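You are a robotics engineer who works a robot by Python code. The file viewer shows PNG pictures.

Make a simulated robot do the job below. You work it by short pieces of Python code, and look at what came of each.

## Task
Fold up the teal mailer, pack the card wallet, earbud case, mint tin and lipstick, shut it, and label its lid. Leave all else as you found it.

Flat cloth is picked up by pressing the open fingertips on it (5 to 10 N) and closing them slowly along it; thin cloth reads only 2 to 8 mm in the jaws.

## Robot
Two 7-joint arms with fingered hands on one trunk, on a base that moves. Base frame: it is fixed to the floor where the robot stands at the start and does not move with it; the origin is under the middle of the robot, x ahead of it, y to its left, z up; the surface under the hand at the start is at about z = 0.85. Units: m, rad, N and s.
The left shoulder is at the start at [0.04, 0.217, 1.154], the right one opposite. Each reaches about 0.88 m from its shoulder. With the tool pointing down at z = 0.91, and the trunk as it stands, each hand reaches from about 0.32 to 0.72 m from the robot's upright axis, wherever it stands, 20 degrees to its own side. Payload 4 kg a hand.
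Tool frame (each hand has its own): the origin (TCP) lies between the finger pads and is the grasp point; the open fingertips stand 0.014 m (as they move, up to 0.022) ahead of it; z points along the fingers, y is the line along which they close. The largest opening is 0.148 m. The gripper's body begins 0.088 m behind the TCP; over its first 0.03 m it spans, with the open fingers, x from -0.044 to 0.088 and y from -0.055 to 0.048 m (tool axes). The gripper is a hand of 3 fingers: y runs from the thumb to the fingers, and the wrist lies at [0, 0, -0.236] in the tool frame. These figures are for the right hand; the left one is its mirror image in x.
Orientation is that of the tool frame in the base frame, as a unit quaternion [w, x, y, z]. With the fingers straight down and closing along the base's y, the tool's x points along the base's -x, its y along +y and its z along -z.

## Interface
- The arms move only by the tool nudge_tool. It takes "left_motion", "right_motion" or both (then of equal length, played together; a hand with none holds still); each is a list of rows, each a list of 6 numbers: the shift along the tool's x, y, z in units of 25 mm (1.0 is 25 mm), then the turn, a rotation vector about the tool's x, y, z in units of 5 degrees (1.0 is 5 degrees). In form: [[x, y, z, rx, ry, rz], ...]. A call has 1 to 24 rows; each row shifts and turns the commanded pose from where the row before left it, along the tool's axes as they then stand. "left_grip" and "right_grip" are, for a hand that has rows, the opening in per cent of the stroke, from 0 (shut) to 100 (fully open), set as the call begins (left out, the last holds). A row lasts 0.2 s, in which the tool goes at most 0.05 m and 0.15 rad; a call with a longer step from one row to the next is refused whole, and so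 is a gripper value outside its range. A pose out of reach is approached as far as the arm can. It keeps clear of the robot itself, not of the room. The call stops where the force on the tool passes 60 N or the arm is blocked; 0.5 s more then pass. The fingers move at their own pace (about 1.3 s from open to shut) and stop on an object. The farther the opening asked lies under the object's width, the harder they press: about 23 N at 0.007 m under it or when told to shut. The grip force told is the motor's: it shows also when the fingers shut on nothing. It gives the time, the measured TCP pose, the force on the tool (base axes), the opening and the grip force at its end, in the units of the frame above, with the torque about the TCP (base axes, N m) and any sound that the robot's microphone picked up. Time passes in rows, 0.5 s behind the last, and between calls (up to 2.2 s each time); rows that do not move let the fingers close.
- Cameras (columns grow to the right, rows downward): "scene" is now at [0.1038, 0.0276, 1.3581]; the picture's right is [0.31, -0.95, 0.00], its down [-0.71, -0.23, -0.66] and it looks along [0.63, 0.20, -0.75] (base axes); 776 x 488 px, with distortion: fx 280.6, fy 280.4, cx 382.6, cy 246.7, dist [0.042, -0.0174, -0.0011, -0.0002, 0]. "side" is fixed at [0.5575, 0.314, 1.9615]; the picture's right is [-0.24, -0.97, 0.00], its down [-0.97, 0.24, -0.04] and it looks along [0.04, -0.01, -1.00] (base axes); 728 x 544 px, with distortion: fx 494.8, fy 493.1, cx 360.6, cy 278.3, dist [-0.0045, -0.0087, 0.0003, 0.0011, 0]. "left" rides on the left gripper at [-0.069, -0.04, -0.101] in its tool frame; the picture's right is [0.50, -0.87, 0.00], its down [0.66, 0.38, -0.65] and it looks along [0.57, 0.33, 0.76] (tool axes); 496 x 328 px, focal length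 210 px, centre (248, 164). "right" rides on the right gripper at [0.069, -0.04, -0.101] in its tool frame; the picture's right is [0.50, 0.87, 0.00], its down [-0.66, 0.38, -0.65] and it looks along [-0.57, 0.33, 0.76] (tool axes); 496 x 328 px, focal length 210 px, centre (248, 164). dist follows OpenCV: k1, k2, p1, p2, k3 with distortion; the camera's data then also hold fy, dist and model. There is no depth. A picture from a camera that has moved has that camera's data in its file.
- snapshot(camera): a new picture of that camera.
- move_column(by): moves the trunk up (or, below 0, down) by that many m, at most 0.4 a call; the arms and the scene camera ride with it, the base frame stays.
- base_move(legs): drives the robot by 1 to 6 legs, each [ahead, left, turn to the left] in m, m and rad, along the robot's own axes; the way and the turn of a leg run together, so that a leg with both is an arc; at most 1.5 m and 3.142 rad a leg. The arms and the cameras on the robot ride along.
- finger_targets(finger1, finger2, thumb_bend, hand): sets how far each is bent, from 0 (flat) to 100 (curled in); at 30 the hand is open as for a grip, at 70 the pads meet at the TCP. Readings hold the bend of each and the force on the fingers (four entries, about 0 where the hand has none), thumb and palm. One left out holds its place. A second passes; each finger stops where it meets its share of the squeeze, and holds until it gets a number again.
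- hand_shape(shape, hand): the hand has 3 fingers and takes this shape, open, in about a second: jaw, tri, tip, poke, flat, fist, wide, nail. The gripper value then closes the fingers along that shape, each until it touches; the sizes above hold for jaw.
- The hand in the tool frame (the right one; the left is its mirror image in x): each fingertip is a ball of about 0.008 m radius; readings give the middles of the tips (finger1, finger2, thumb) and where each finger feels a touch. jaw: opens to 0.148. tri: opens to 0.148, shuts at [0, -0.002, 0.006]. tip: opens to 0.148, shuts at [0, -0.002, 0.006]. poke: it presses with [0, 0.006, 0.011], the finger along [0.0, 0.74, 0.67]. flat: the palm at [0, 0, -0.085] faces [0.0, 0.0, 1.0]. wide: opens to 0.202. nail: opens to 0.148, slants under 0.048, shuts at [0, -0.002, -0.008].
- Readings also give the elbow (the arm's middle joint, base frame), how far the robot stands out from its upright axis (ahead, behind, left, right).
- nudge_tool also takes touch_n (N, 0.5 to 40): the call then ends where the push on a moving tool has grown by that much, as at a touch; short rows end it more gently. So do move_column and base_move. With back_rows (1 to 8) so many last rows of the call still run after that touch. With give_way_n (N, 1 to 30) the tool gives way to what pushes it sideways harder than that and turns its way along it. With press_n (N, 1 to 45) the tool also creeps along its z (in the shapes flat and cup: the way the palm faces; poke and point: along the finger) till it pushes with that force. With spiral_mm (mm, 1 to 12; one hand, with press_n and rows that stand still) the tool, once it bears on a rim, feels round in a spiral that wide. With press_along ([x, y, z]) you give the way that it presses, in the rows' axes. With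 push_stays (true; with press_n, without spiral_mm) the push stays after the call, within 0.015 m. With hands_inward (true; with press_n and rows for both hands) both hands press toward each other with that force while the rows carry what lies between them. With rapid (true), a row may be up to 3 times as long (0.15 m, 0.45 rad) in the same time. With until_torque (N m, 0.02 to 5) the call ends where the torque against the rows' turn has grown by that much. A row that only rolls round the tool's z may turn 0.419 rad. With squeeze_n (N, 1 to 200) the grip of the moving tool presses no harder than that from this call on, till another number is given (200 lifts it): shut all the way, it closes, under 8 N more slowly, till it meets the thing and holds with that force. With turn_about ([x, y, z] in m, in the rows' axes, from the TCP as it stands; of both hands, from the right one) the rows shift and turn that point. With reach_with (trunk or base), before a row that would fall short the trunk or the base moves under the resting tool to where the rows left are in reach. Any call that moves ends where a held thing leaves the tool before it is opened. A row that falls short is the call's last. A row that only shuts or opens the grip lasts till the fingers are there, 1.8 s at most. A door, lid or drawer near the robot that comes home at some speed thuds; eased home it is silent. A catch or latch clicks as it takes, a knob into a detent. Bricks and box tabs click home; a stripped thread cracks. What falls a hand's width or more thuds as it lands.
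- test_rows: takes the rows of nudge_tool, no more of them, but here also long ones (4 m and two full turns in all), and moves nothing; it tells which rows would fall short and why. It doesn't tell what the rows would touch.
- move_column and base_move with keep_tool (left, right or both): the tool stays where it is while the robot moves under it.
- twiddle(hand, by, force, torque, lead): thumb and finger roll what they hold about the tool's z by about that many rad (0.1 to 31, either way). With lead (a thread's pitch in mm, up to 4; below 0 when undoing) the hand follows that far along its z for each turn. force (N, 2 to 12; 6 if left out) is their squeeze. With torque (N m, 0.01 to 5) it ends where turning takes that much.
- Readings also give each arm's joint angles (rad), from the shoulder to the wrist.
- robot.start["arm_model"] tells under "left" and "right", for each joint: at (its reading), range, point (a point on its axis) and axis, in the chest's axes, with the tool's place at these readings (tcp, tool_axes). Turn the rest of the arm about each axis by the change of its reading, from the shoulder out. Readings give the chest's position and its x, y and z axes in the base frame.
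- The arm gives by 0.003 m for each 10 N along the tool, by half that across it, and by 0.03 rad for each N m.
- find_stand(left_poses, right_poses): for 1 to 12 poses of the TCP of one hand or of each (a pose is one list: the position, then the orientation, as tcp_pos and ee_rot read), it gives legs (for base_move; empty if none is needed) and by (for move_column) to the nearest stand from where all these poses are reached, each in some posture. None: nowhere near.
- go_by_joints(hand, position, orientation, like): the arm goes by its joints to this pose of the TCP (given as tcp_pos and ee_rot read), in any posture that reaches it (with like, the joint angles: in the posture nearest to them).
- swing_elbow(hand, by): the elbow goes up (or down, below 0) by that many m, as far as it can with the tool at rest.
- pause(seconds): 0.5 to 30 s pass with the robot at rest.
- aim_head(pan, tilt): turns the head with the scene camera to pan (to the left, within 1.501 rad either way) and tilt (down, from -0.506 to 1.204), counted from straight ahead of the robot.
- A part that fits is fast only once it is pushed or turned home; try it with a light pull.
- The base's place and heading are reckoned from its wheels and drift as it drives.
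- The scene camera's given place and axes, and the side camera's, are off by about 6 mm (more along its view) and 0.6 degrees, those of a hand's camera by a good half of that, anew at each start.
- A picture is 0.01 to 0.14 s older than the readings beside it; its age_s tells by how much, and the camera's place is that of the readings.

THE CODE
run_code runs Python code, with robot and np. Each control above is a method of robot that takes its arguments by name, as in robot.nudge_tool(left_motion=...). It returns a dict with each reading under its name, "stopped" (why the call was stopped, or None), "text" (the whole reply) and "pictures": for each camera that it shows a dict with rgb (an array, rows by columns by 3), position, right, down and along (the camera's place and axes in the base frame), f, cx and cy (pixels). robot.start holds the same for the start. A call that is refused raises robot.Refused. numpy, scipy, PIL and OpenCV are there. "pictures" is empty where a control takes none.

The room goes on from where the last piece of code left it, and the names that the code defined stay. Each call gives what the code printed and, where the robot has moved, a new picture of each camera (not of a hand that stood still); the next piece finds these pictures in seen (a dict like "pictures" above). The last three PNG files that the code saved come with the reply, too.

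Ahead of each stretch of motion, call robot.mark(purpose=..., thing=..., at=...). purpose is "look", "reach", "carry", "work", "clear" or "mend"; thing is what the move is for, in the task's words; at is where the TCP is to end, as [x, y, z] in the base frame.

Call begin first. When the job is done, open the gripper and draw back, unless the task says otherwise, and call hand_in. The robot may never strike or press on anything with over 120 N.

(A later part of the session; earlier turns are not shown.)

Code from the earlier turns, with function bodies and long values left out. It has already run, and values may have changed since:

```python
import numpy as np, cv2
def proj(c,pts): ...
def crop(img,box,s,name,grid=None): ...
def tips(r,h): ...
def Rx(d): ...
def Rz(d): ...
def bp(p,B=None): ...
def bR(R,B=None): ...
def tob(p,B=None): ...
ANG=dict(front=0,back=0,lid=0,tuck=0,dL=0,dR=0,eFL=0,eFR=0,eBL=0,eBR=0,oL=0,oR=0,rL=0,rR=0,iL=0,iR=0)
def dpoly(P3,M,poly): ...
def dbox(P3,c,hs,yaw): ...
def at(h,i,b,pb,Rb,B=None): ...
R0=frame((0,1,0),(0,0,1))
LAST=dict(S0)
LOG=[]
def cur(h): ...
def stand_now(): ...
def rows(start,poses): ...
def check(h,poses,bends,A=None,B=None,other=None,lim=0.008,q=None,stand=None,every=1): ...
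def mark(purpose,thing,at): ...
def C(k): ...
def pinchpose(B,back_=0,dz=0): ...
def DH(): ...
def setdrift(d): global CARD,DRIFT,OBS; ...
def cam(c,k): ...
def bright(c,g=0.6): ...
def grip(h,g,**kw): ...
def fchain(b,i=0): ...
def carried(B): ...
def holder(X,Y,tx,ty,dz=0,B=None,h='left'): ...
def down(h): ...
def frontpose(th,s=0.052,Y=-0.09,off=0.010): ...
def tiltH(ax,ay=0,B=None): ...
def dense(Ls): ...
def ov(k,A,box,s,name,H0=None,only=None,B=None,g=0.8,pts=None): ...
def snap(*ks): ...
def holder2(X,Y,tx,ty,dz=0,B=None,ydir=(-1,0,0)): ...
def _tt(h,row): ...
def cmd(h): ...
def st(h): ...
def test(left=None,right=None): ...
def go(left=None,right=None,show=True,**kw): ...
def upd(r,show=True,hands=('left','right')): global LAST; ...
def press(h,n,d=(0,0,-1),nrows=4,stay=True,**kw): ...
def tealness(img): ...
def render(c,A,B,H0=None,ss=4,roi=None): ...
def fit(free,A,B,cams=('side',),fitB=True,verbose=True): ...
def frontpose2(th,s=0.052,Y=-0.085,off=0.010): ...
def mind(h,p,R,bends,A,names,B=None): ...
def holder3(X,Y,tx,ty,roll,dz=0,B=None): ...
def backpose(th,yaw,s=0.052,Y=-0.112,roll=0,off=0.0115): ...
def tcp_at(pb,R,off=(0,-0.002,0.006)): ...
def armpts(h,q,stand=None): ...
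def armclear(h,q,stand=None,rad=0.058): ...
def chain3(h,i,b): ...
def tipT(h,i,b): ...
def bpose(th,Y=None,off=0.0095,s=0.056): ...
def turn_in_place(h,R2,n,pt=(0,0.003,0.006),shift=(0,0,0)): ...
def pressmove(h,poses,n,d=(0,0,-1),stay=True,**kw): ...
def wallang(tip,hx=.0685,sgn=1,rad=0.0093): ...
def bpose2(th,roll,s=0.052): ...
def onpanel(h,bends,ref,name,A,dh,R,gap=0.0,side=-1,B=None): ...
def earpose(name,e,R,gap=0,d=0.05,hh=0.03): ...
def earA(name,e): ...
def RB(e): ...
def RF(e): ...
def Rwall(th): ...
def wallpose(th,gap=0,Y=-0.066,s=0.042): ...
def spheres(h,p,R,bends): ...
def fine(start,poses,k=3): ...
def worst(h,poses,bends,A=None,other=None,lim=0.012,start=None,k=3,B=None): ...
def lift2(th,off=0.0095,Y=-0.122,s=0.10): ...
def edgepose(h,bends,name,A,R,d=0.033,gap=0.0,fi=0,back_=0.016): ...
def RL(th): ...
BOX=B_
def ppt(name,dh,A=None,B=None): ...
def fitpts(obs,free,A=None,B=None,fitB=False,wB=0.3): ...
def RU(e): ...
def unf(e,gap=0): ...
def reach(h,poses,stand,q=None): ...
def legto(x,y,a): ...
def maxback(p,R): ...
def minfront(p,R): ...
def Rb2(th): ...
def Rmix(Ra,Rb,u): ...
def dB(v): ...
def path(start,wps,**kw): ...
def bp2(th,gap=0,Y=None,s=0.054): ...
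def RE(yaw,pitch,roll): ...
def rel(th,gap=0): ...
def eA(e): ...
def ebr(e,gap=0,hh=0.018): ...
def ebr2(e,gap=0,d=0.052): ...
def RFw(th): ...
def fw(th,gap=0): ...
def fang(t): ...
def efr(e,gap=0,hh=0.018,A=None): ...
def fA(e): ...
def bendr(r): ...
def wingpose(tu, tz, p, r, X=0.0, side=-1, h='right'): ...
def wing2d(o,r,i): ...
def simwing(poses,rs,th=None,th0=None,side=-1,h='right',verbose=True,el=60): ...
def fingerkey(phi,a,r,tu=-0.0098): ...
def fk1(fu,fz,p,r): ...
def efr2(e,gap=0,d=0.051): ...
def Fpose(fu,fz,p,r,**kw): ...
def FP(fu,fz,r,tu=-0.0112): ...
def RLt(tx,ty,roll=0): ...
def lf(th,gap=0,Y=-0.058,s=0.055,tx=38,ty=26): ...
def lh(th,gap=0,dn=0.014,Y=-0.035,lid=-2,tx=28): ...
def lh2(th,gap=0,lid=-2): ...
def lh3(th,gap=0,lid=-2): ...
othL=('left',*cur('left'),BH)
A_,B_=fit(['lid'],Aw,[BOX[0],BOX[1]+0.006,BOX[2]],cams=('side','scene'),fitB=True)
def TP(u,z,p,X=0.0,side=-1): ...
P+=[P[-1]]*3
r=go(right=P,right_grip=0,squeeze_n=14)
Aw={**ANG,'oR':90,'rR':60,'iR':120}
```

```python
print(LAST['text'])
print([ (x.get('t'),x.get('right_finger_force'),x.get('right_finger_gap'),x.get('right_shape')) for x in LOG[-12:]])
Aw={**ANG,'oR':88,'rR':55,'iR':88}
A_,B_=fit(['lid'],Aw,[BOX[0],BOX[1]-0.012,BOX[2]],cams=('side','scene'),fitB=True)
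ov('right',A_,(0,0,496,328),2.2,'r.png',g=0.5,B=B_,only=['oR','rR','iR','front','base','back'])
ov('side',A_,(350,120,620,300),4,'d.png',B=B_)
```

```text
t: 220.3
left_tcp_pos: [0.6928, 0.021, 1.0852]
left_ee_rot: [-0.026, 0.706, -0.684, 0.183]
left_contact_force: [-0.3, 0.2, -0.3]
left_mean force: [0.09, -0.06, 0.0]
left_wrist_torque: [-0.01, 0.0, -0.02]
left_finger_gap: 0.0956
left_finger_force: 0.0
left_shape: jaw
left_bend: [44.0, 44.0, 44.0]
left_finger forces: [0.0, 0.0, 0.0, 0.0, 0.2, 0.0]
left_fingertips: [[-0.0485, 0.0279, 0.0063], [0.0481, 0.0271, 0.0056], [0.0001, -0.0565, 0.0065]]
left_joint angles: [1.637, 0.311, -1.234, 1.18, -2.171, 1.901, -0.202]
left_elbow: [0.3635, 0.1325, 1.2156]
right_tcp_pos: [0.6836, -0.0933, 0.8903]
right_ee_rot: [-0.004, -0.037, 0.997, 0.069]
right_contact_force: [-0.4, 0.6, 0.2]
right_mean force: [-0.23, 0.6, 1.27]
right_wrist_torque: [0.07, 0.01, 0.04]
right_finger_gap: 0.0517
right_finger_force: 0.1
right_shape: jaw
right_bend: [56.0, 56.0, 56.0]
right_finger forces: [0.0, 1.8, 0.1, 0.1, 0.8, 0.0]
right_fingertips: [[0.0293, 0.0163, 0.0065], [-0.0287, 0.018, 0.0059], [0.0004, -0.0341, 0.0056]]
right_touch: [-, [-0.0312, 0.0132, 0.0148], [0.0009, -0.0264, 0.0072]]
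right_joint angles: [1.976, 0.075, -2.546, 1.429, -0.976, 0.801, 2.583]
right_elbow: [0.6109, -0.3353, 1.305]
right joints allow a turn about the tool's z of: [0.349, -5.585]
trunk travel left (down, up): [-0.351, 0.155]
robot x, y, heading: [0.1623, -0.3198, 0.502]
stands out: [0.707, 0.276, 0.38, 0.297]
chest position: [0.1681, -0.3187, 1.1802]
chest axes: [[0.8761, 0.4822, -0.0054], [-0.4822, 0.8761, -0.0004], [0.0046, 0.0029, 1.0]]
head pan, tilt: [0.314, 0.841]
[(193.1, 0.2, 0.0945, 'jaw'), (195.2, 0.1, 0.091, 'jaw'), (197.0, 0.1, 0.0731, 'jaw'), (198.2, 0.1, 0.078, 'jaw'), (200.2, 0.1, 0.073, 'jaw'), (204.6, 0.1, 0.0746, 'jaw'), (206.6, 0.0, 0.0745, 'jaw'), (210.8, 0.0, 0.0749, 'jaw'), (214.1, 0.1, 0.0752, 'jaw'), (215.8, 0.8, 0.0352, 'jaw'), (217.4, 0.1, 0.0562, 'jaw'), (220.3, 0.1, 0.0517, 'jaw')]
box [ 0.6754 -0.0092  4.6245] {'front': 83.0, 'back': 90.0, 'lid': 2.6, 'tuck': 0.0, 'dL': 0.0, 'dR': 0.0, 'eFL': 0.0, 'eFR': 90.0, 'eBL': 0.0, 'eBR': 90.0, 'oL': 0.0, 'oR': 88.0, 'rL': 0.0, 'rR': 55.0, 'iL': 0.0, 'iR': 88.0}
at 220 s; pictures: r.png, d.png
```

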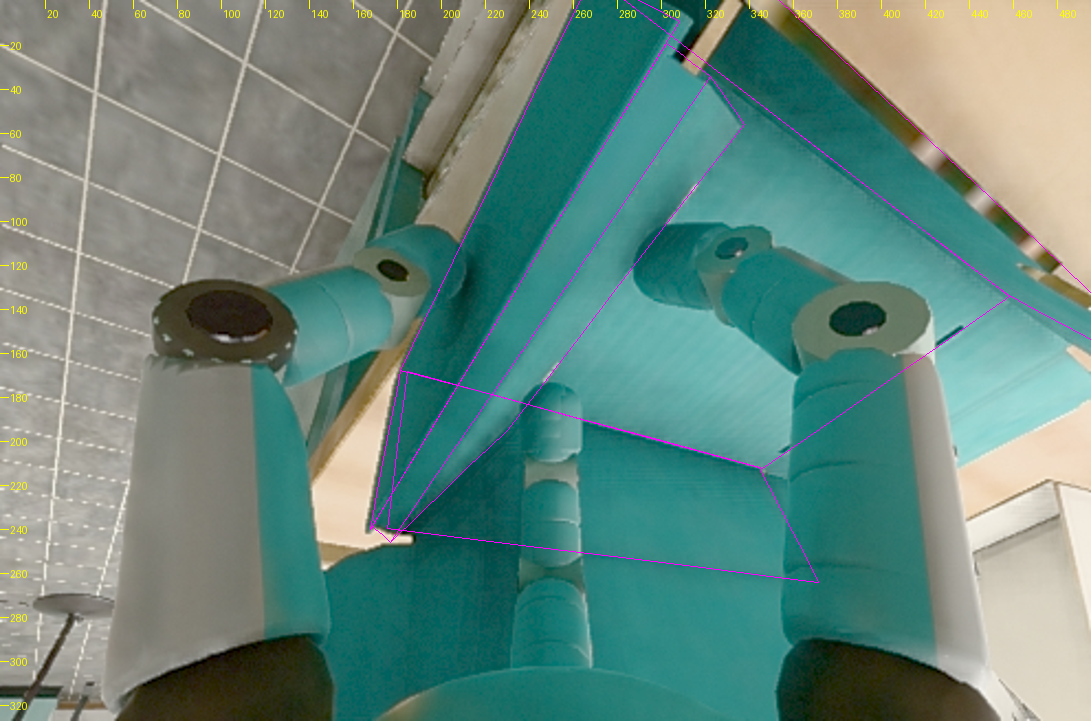

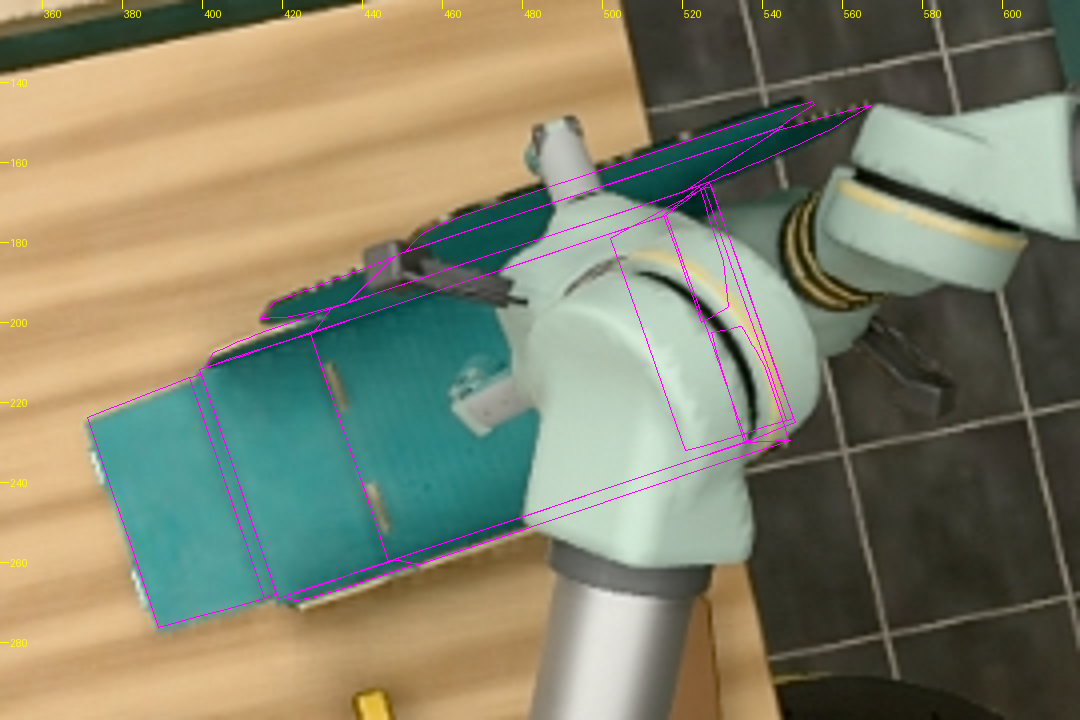

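```python
snap('scene','side','right','left')
print(LAST['text'])
```

```text
t: 220.3
left_tcp_pos: [0.6928, 0.021, 1.0852]
left_ee_rot: [-0.026, 0.706, -0.684, 0.183]
left_contact_force: [-0.3, 0.2, -0.3]
left_mean force: [0.09, -0.06, 0.0]
left_wrist_torque: [-0.01, 0.0, -0.02]
left_finger_gap: 0.0956
left_finger_force: 0.0
left_shape: jaw
left_bend: [44.0, 44.0, 44.0]
left_finger forces: [0.0, 0.0, 0.0, 0.0, 0.2, 0.0]
left_fingertips: [[-0.0485, 0.0279, 0.0063], [0.0481, 0.0271, 0.0056], [0.0001, -0.0565, 0.0065]]
left_joint angles: [1.637, 0.311, -1.234, 1.18, -2.171, 1.901, -0.202]
left_elbow: [0.3635, 0.1325, 1.2156]
right_tcp_pos: [0.6836, -0.0933, 0.8903]
right_ee_rot: [-0.004, -0.037, 0.997, 0.069]
right_contact_force: [-0.4, 0.6, 0.2]
right_mean force: [-0.23, 0.6, 1.27]
right_wrist_torque: [0.07, 0.01, 0.04]
right_finger_gap: 0.0517
right_finger_force: 0.1
right_shape: jaw
right_bend: [56.0, 56.0, 56.0]
right_finger forces: [0.0, 1.8, 0.1, 0.1, 0.8, 0.0]
right_fingertips: [[0.0293, 0.0163, 0.0065], [-0.0287, 0.018, 0.0059], [0.0004, -0.0341, 0.0056]]
right_touch: [-, [-0.0312, 0.0132, 0.0148], [0.0009, -0.0264, 0.0072]]
right_joint angles: [1.976, 0.075, -2.546, 1.429, -0.976, 0.801, 2.583]
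right_elbow: [0.6109, -0.3353, 1.305]
right joints allow a turn about the tool's z of: [0.349, -5.585]
trunk travel left (down, up): [-0.351, 0.155]
robot x, y, heading: [0.1623, -0.3198, 0.502]
stands out: [0.707, 0.276, 0.38, 0.297]
chest position: [0.1681, -0.3187, 1.1802]
chest axes: [[0.8761, 0.4822, -0.0054], [-0.4822, 0.8761, -0.0004], [0.0046, 0.0029, 1.0]]
head pan, tilt: [0.314, 0.841]
at 220 s; pictures: none, as the robot has not moved
```

```python
print(A_,B_)
c=bright(C('scene'),0.8); print(proj(c,np.array([B_[0],B_[1],0.88])))
crop(c['rgb'],(400,130,680,330),4,'a.png',20)
crop(bright(C('right'),0.8)['rgb'],(0,0,496,328),2,'b.png',20)
crop(bright(C('left'),0.8)['rgb'],(0,0,496,328),2,'c.png',20)
```

```text
{'front': 83.0, 'back': 90.0, 'lid': np.float64(2.594247262327499), 'tuck': 0, 'dL': 0, 'dR': 0, 'eFL': 0, 'eFR': 90.0, 'eBL': 0, 'eBR': 90.0, 'oL': 0, 'oR': 88, 'rL': 0, 'rR': 55, 'iL': 0, 'iR': 88} [0.6753756745729965, -0.009164006179428797, 4.624541704713943]
[[445.4245 236.3677]]
at 220 s; pictures: a.png, b.png, c.png
```

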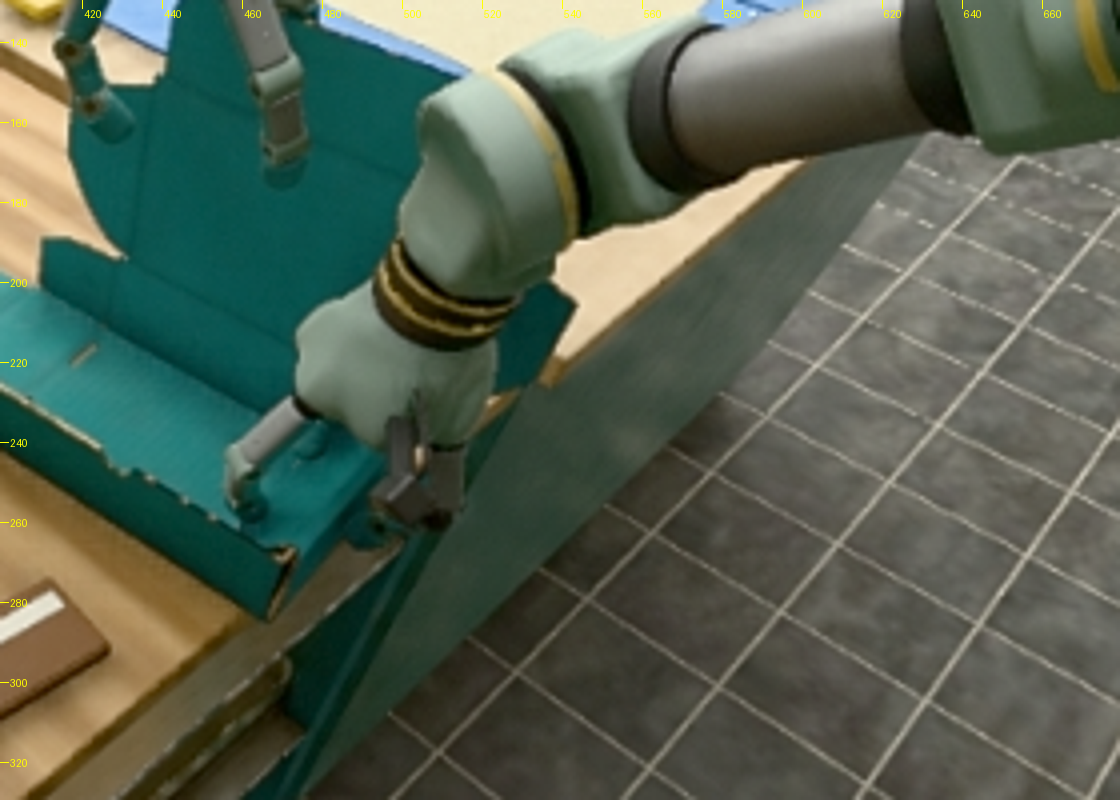

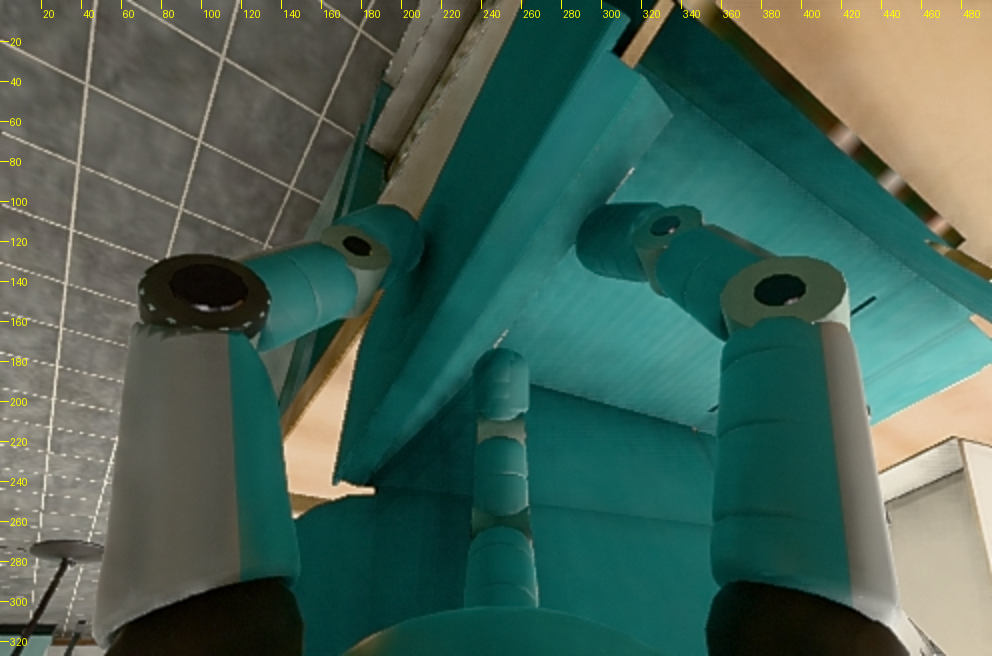

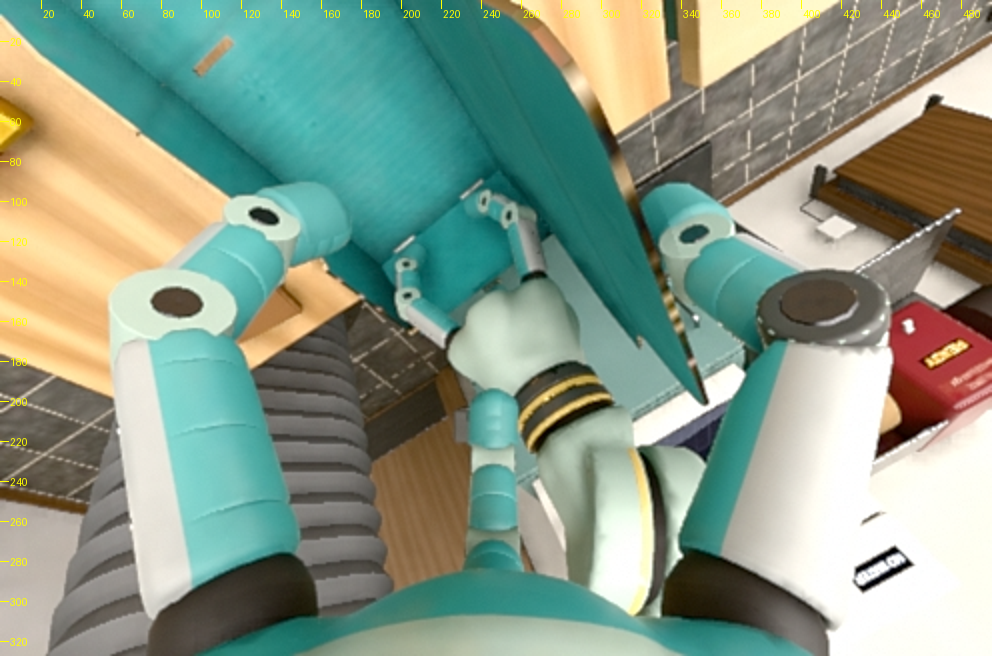

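```python
for r in LOG[-4:]: print(r.get('t'),r.get('stopped'),r['right_tcp_pos'],r['right_finger_gap'],r['right_bend'],r['right_finger forces'])
mark('work','teal mailer: right inner wall',cur('right')[0])
r=grip('right',8,squeeze_n=14)
print(r['text'])
```

```text
214.1 None [0.683, -0.0996, 0.9204] 0.0752 [50.0, 50.0, 49.0] [0.0, 2.1, 0.0, 0.1, 0.0, 0.0]
215.8 None [0.6851, -0.0864, 0.9161] 0.0352 [63.0, 63.0, 60.0] [2.3, 2.1, 0.0, 0.1, 0.7, 0.0]
217.4 stopped in row 6 (right hand): the held thing left the tool; the commanded pose is now the measured one [0.6829, -0.0824, 0.9065] 0.0562 [55.0, 55.0, 55.0] [0.9, 0.8, 0.0, 0.0, 0.6, 0.1]
220.3 None [0.6836, -0.0933, 0.8903] 0.0517 [56.0, 56.0, 56.0] [0.0, 1.8, 0.1, 0.1, 0.8, 0.0]
t 225.5 stopped: None
  ( left [0.6946, 0.0207, 1.0836] F [0.2, -0.5, -0.4] )
  right p [0.684, -0.0935, 0.8903] F [1.1, 0.5, 0.4] T [0.03, -0.02, 0.02] gap 0.052 bend [56.0, 56.0, 56.0] ff [0.1, 1.2, 0.1, 0.0, 1.1, 0.0] q [ 1.98  0.08 -2.55  1.43 -0.98  0.8   2.58]
[[0.0293, 0.0163, 0.0065], [-0.0295, 0.0164, 0.0065], [0.0004, -0.0341, 0.0056]] 0.0
t: 225.5
left_tcp_pos: [0.6946, 0.0207, 1.0836]
left_ee_rot: [-0.026, 0.706, -0.684, 0.183]
left_contact_force: [0.2, -0.5, -0.4]
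left_mean force: [0.32, -0.17, 0.14]
left_wrist_torque: [-0.01, 0.05, 0.0]
left_finger_gap: 0.0956
left_finger_force: 0.1
left_shape: jaw
left_bend: [44.0, 44.0, 44.0]
left_finger forces: [0.1, 0.0, 0.0, 0.0, 0.2, 0.1]
left_fingertips: [[-0.0485, 0.0279, 0.0063], [0.0481, 0.0271, 0.0056], [0.0001, -0.0565, 0.0065]]
left_joint angles: [1.637, 0.311, -1.234, 1.18, -2.171, 1.901, -0.202]
left_elbow: [0.3635, 0.1325, 1.2156]
right_tcp_pos: [0.684, -0.0935, 0.8903]
right_ee_rot: [-0.003, -0.036, 0.997, 0.068]
right_contact_force: [1.1, 0.5, 0.4]
right_mean force: [-0.38, 0.23, 0.8]
right_wrist_torque: [0.03, -0.02, 0.02]
right_finger_gap: 0.052
right_finger_force: 0.0
right_shape: jaw
right_bend: [56.0, 56.0, 56.0]
right_finger forces: [0.1, 1.2, 0.1, 0.0, 1.1, 0.0]
right_fingertips: [[0.0293, 0.0163, 0.0065], [-0.0295, 0.0164, 0.0065], [0.0004, -0.0341, 0.0056]]
right_touch: [-, [-0.0308, 0.0129, 0.0142], [-0.0007, -0.0274, 0.0071]]
right_joint angles: [1.976, 0.075, -2.546, 1.429, -0.976, 0.801, 2.585]
right_elbow: [0.6109, -0.3353, 1.305]
right joints allow a turn about the tool's z of: [0.349, -5.585]
trunk travel left (down, up): [-0.351, 0.155]
robot x, y, heading: [0.1623, -0.3198, 0.502]
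stands out: [0.707, 0.276, 0.38, 0.297]
chest position: [0.1682, -0.3187, 1.1802]
chest axes: [[0.8761, 0.4822, -0.0055], [-0.4822, 0.8761, -0.0003], [0.0047, 0.0029, 1.0]]
head pan, tilt: [0.314, 0.841]
at 226 s; pictures: scene, side
```

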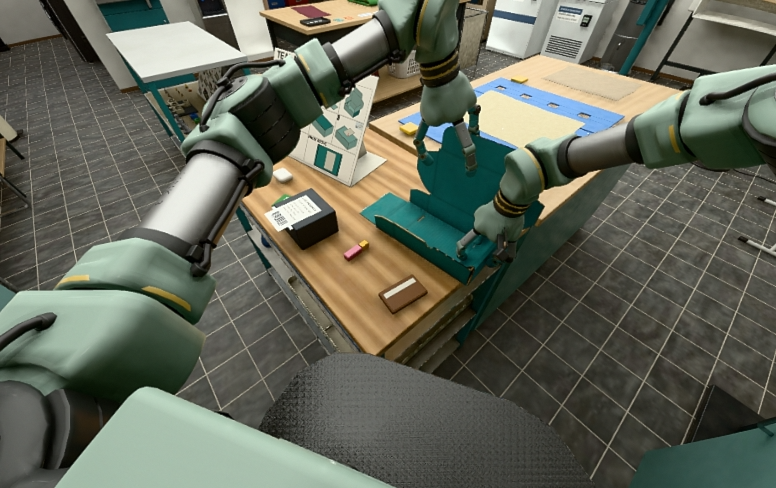

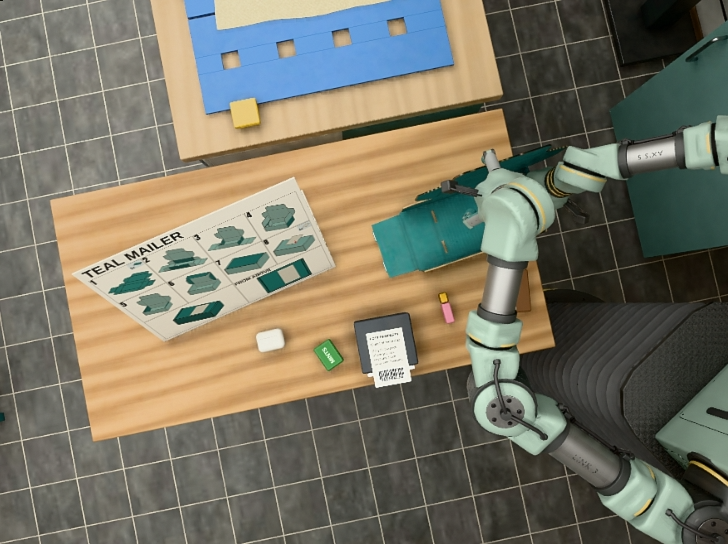

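```python
r=upd(robot.finger_targets(finger1=70,finger2=70,thumb_bend=70,hand='right'))
print(r['right_fingertips'],r.get('right_touch'))
snap('scene','right','left')
crop(bright(C('scene'),0.8)['rgb'],(340,130,620,330),4,'a.png',20)
crop(bright(C('right'),0.8)['rgb'],(0,0,496,328),2,'b.png',20)
crop(bright(C('left'),0.8)['rgb'],(120,40,340,220),4,'c.png',20)
```

```text
t 226.6 stopped: None
  left p [0.6945, 0.0205, 1.0837] F [0.9, -1.0, 0.3] T [-0.02, 0.0, 0.0] gap 0.0956 bend [44.0, 44.0, 44.0] ff [0.0, 0.0, 0.0, 0.1, 0.0, 0.0] q [ 1.64  0.31 -1.23  1.18 -2.17  1.9  -0.2 ]
  right p [0.6837, -0.0946, 0.8919] F [-0.2, -0.9, 1.9] T [-0.02, 0.03, 0.01] gap 0.0366 bend [58.0, 59.0, 60.0] ff [1.6, 0.0, 0.0, 0.0, 2.5, 0.0] q [ 1.98  0.08 -2.54  1.43 -0.97  0.81  2.58]
[[0.0239, 0.0137, 0.0098], [-0.0245, 0.0143, 0.007], [-0.0001, -0.0324, 0.0081]] [[0.0258, 0.0085, 0.0175], None, [0.0002, -0.0247, 0.0097]]
at 227 s; pictures: scene, right, side, a.png, b.png, c.png
```

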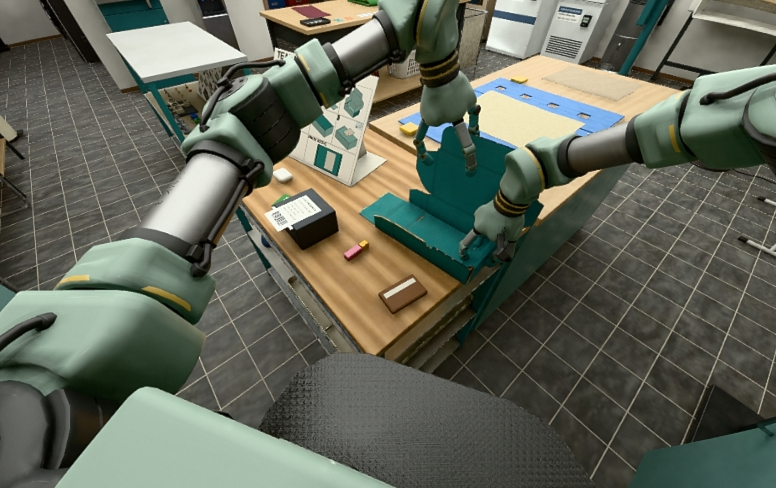

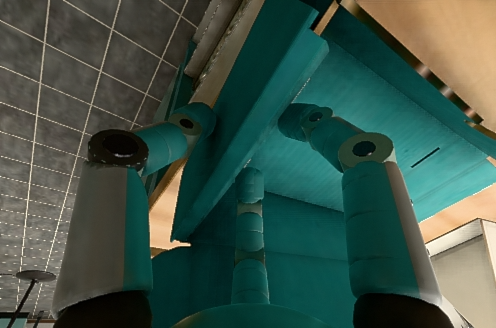

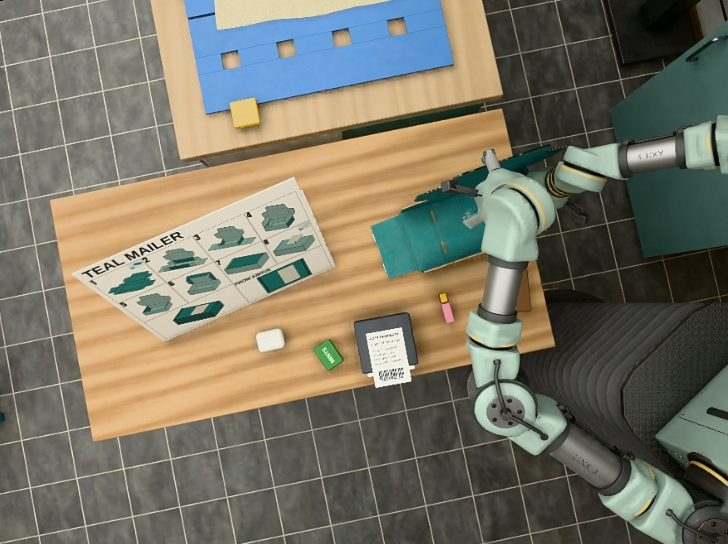

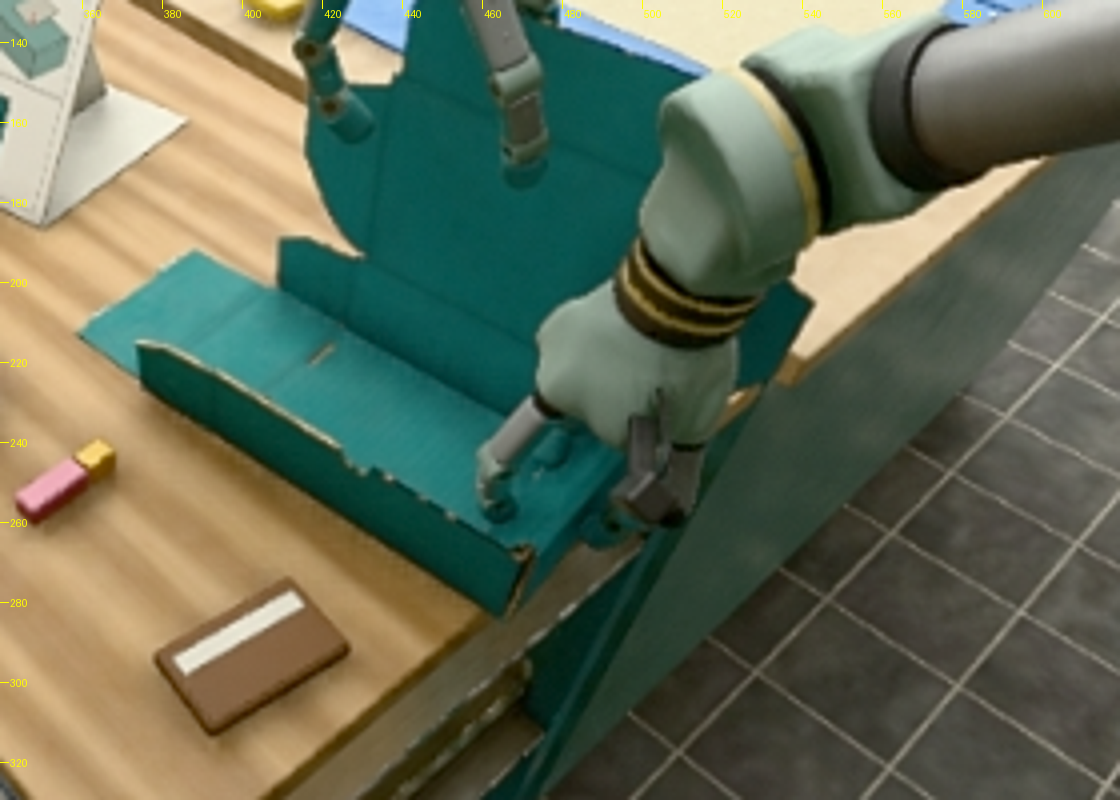

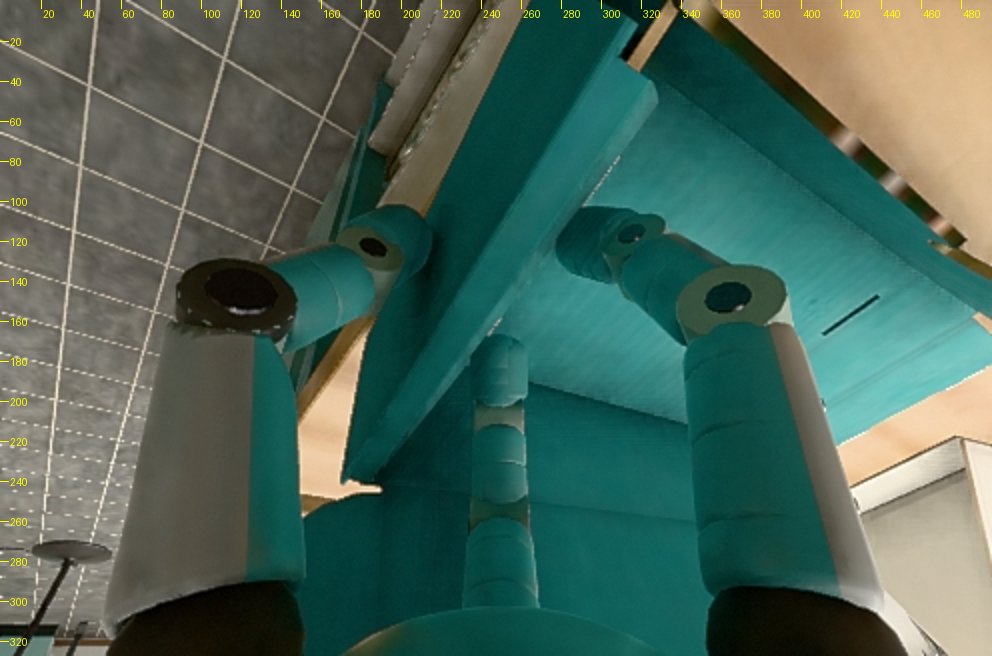

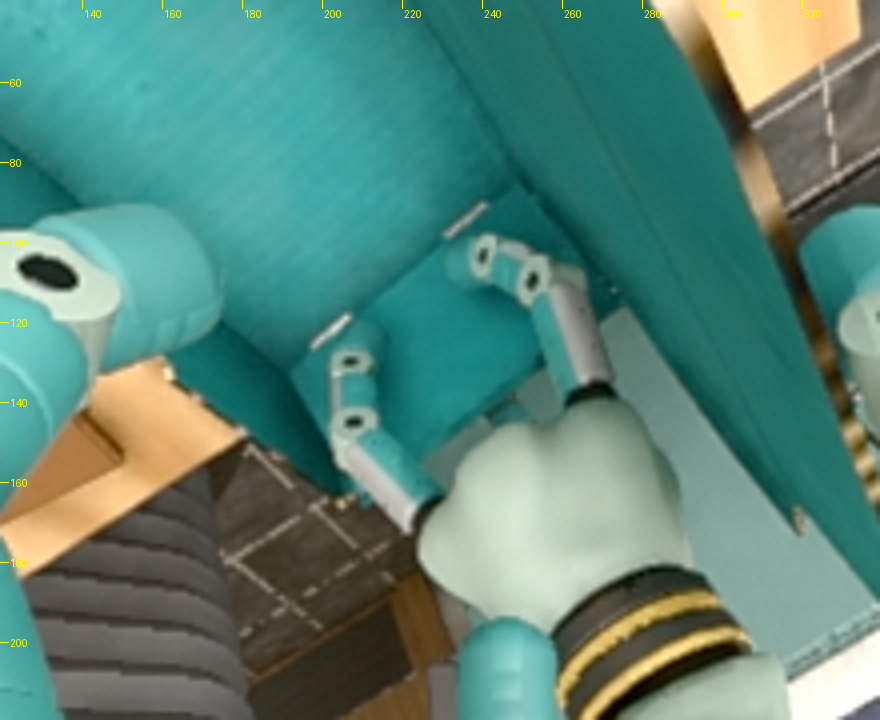

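```python
r=upd(robot.pause(seconds=0.5))
print(r['right_fingertips'],r.get('right_touch'),r['right_finger_force'])
for r in LOG[-12:]: print(r.get('t'),r['right_finger_gap'],r['right_bend'],r['right_finger forces'],r['right_finger_force'],np.round(r['right_fingertips'],4).tolist())
```

```text
t 227.1 stopped: None
  left p [0.6945, 0.0205, 1.0837] F [0.5, -0.1, -0.1] T [-0.01, 0.01, 0.01] gap 0.0956 bend [44.0, 44.0, 44.0] ff [0.0, 0.1, 0.1, 0.0, 0.0, 0.0] q [ 1.64  0.31 -1.23  1.18 -2.17  1.9  -0.2 ]
  right p [0.6837, -0.0946, 0.8918] F [0.1, -1.2, 2.4] T [-0.03, 0.03, 0.01] gap 0.036 bend [58.0, 59.0, 60.0] ff [1.6, 0.1, 0.0, 0.1, 2.6, 0.1] q [ 1.98  0.08 -2.54  1.43 -0.97  0.81  2.58]
[[0.0239, 0.0137, 0.0098], [-0.0241, 0.0142, 0.007], [-0.0001, -0.0324, 0.0081]] [[0.0253, 0.009, 0.0173], None, [-0.0001, -0.0253, 0.0093]] 2.1
198.2 0.078 [48.0, 48.0, 50.0] [3.7, 3.1, 0.0, 0.0, 0.0, 0.0] 0.1 [[0.0457, 0.0186, 0.0059], [-0.0446, 0.0195, 0.0063], [-0.0004, -0.0456, 0.0066]]
200.2 0.073 [50.0, 51.0, 50.0] [1.0, 1.9, 0.0, 0.0, 0.5, 0.0] 0.1 [[0.0383, 0.0228, 0.006], [-0.0365, 0.023, 0.0059], [-0.0004, -0.0456, 0.0066]]
204.6 0.0746 [50.0, 50.0, 49.0] [0.6, 2.1, 0.0, 0.0, 0.0, 0.1] 0.1 [[0.0383, 0.0228, 0.006], [-0.0394, 0.0225, 0.0066], [-0.0001, -0.0457, 0.0054]]
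206.6 0.0745 [50.0, 50.0, 49.0] [0.6, 2.2, 0.0, 0.0, 0.0, 0.1] 0.0 [[0.0383, 0.0228, 0.006], [-0.0392, 0.0214, 0.0058], [-0.0001, -0.0457, 0.0054]]
210.8 0.0749 [50.0, 50.0, 49.0] [0.0, 2.5, 0.0, 0.1, 0.1, 0.0] 0.0 [[0.0391, 0.0218, 0.0048], [-0.0392, 0.0214, 0.0058], [-0.0001, -0.0457, 0.0054]]
214.1 0.0752 [50.0, 50.0, 49.0] [0.0, 2.1, 0.0, 0.1, 0.0, 0.0] 0.1 [[0.0391, 0.0218, 0.0048], [-0.0392, 0.0214, 0.0058], [-0.0001, -0.0457, 0.0054]]
215.8 0.0352 [63.0, 63.0, 60.0] [2.3, 2.1, 0.0, 0.1, 0.7, 0.0] 0.8 [[0.0183, 0.0145, 0.0046], [-0.0178, 0.0138, 0.0045], [0.0003, -0.0251, 0.0049]]
217.4 0.0562 [55.0, 55.0, 55.0] [0.9, 0.8, 0.0, 0.0, 0.6, 0.1] 0.1 [[0.0314, 0.0179, 0.0066], [-0.0321, 0.018, 0.0064], [0.0003, -0.0348, 0.0055]]
220.3 0.0517 [56.0, 56.0, 56.0] [0.0, 1.8, 0.1, 0.1, 0.8, 0.0] 0.1 [[0.0293, 0.0163, 0.0065], [-0.0287, 0.018, 0.0059], [0.0004, -0.0341, 0.0056]]
225.5 0.052 [56.0, 56.0, 56.0] [0.1, 1.2, 0.1, 0.0, 1.1, 0.0] 0.0 [[0.0293, 0.0163, 0.0065], [-0.0295, 0.0164, 0.0065], [0.0004, -0.0341, 0.0056]]
226.6 0.0366 [58.0, 59.0, 60.0] [1.6, 0.0, 0.0, 0.0, 2.5, 0.0] 1.9 [[0.0239, 0.0137, 0.0098], [-0.0245, 0.0143, 0.007], [-0.0001, -0.0324, 0.0081]]
227.1 0.036 [58.0, 59.0, 60.0] [1.6, 0.1, 0.0, 0.1, 2.6, 0.1] 2.1 [[0.0239, 0.0137, 0.0098], [-0.0241, 0.0142, 0.007], [-0.0001, -0.0324, 0.0081]]
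at 227 s; pictures: scene, side
```

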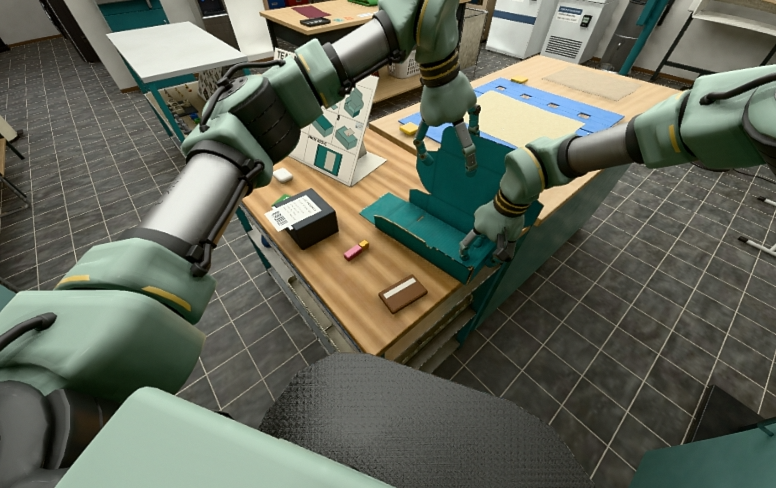

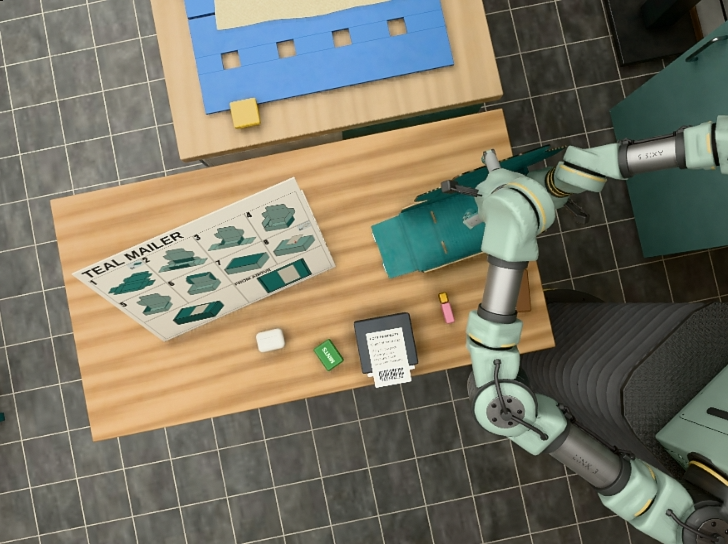

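```python
r=upd(robot.nudge_tool(right_motion=[[0.]*6],squeeze_n=24),hands=['right'])
r=upd(robot.finger_targets(finger1=70,finger2=70,hand='right'),hands=['right'])
print(r['right_fingertips'],r.get('right_touch'),r['right_finger_force'])
```

```text
t 227.3 stopped: None
  ( left [0.6945, 0.0205, 1.0837] F [0.7, 0.4, -0.4] )
  right p [0.6837, -0.0946, 0.8918] F [0.2, -1.3, 3.0] T [-0.05, 0.02, -0.03] gap 0.036 bend [58.0, 59.0, 60.0] ff [1.7, 0.2, 0.0, 0.0, 2.6, 0.1] q [ 1.98  0.08 -2.54  1.43 -0.97  0.81  2.58]
t 228.7 stopped: None
  ( left [0.6945, 0.0205, 1.0838] F [0.5, 0.4, 0.1] )
  right p [0.6836, -0.0944, 0.8916] F [0.5, -0.6, 1.9] T [-0.02, -0.05, -0.02] gap 0.0306 bend [61.0, 65.0, 60.0] ff [0.1, 2.0, 0.0, 0.0, 2.5, 0.0] q [ 1.98  0.08 -2.55  1.43 -0.98  0.8   2.58]
[[0.0207, 0.0095, 0.0111], [-0.0127, 0.0078, 0.0101], [-0.0001, -0.0324, 0.0081]] [None, [-0.0132, 0.0029, 0.0134], [0.0006, -0.0247, 0.0093]] 2.5
at 229 s; pictures: scene, right, side
```

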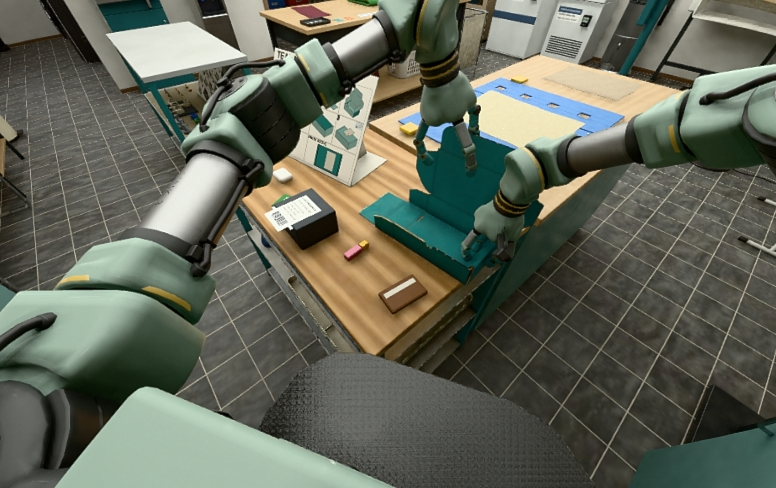

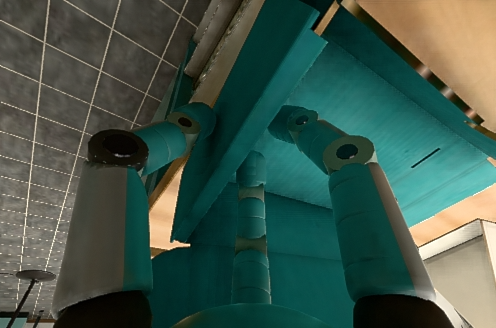

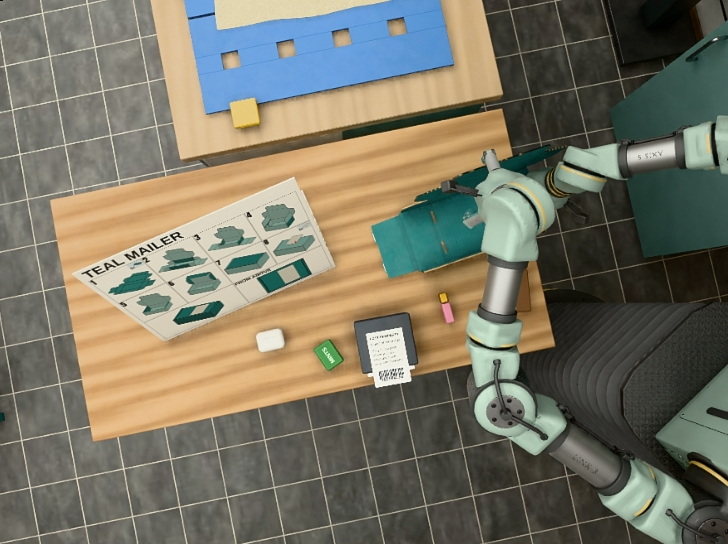

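```python
r=upd(robot.finger_targets(finger1=70,finger2=70,thumb_bend=70,hand='right'),hands=['right'])
print(r['right_fingertips'],r.get('right_touch'),r['right_finger_force'])
```

```text
t 229.7 stopped: None
  ( left [0.6942, 0.0208, 1.0838] F [0.0, 0.5, 0.2] )
  right p [0.6824, -0.0944, 0.8912] F [-0.1, -1.7, 2.2] T [-0.07, -0.02, 0.02] gap 0.0145 bend [72.0, 67.0, 65.0] ff [5.2, 2.6, 0.0, 0.0, 5.4, 0.0] q [ 1.98  0.07 -2.55  1.43 -0.97  0.81  2.58]
[[0.0019, 0.0029, 0.0032], [-0.0105, 0.0041, 0.0069], [0.0, -0.0255, 0.0114]] [[0.0002, -0.0021, 0.0044], [-0.0075, 0.0003, 0.0069], [0.0005, -0.0201, 0.0105]] 5.9
at 230 s; pictures: scene, right, side
```

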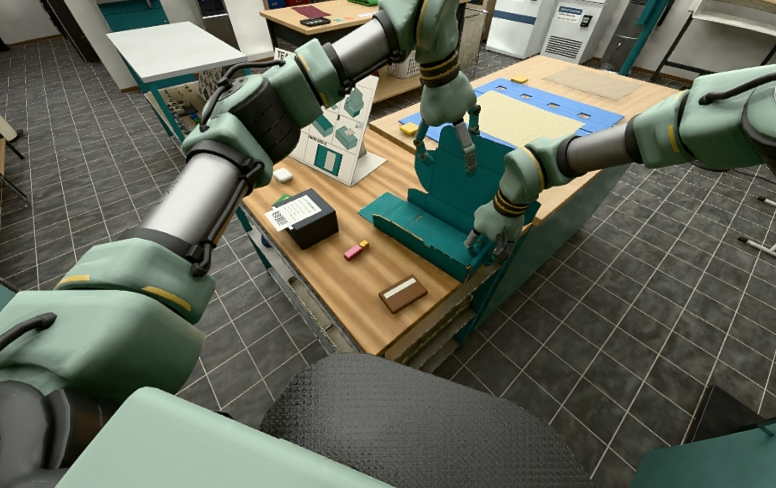

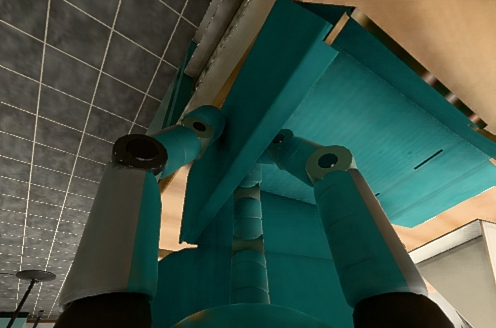

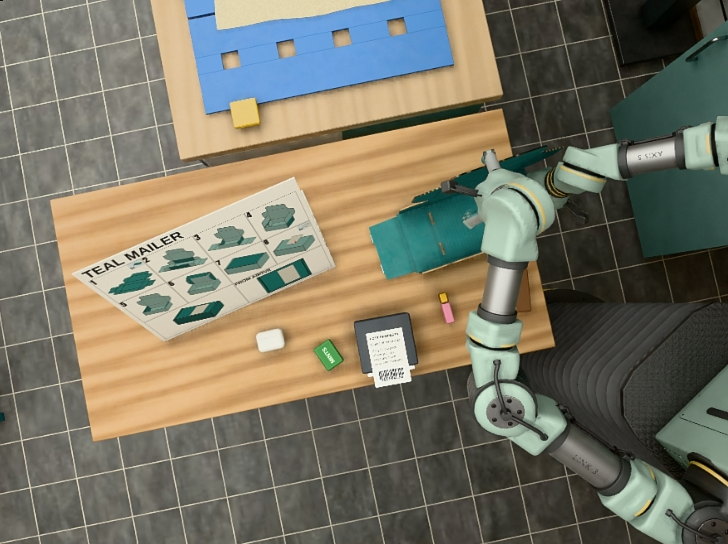

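```python
print(LOG[-1]['text'])
snap('scene','right','left')
crop(bright(C('scene'),0.8)['rgb'],(400,190,540,300),7,'a.png',20)
crop(bright(C('right'),0.7)['rgb'],(130,0,430,260),3.5,'b.png',20)
crop(bright(C('left'),0.7)['rgb'],(160,60,300,180),7,'c.png',20)
```

```text
t: 229.7
left_tcp_pos: [0.6942, 0.0208, 1.0838]
left_ee_rot: [-0.026, 0.706, -0.684, 0.183]
left_contact_force: [0.0, 0.5, 0.2]
left_mean force: [-0.05, -0.14, -0.15]
left_wrist_torque: [-0.01, 0.0, 0.02]
left_finger_gap: 0.0956
left_finger_force: 0.1
left_shape: jaw
left_bend: [44.0, 44.0, 44.0]
left_finger forces: [0.1, 0.1, 0.0, 0.0, 0.2, 0.0]
left_fingertips: [[-0.0485, 0.0279, 0.0063], [0.0481, 0.0271, 0.0056], [0.0001, -0.0565, 0.0065]]
left_joint angles: [1.637, 0.311, -1.234, 1.178, -2.171, 1.901, -0.202]
left_elbow: [0.361, 0.1281, 1.2155]
right_tcp_pos: [0.6824, -0.0944, 0.8912]
right_ee_rot: [-0.004, -0.036, 0.997, 0.067]
right_contact_force: [-0.1, -1.7, 2.2]
right_mean force: [-0.32, -0.98, 2.13]
right_wrist_torque: [-0.07, -0.02, 0.02]
right_finger_gap: 0.0145
right_finger_force: 5.9
right_shape: fingers
right_bend: [72.0, 67.0, 65.0]
right_finger forces: [5.2, 2.6, 0.0, 0.0, 5.4, 0.0]
right_fingertips: [[0.0019, 0.0029, 0.0032], [-0.0105, 0.0041, 0.0069], [0.0, -0.0255, 0.0114]]
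right_touch: [[0.0002, -0.0021, 0.0044], [-0.0075, 0.0003, 0.0069], [0.0005, -0.0201, 0.0105]]
right_joint angles: [1.976, 0.073, -2.546, 1.426, -0.974, 0.806, 2.581]
right_elbow: [0.6086, -0.3337, 1.3028]
trunk travel left (down, up): [-0.351, 0.155]
robot x, y, heading: [0.1623, -0.3198, 0.502]
stands out: [0.706, 0.276, 0.38, 0.296]
chest position: [0.1677, -0.3188, 1.1809]
chest axes: [[0.876, 0.4822, -0.0051], [-0.4822, 0.876, -0.0005], [0.0042, 0.0029, 1.0]]
head pan, tilt: [0.314, 0.841]
at 230 s; pictures: a.png, b.png, c.png
```

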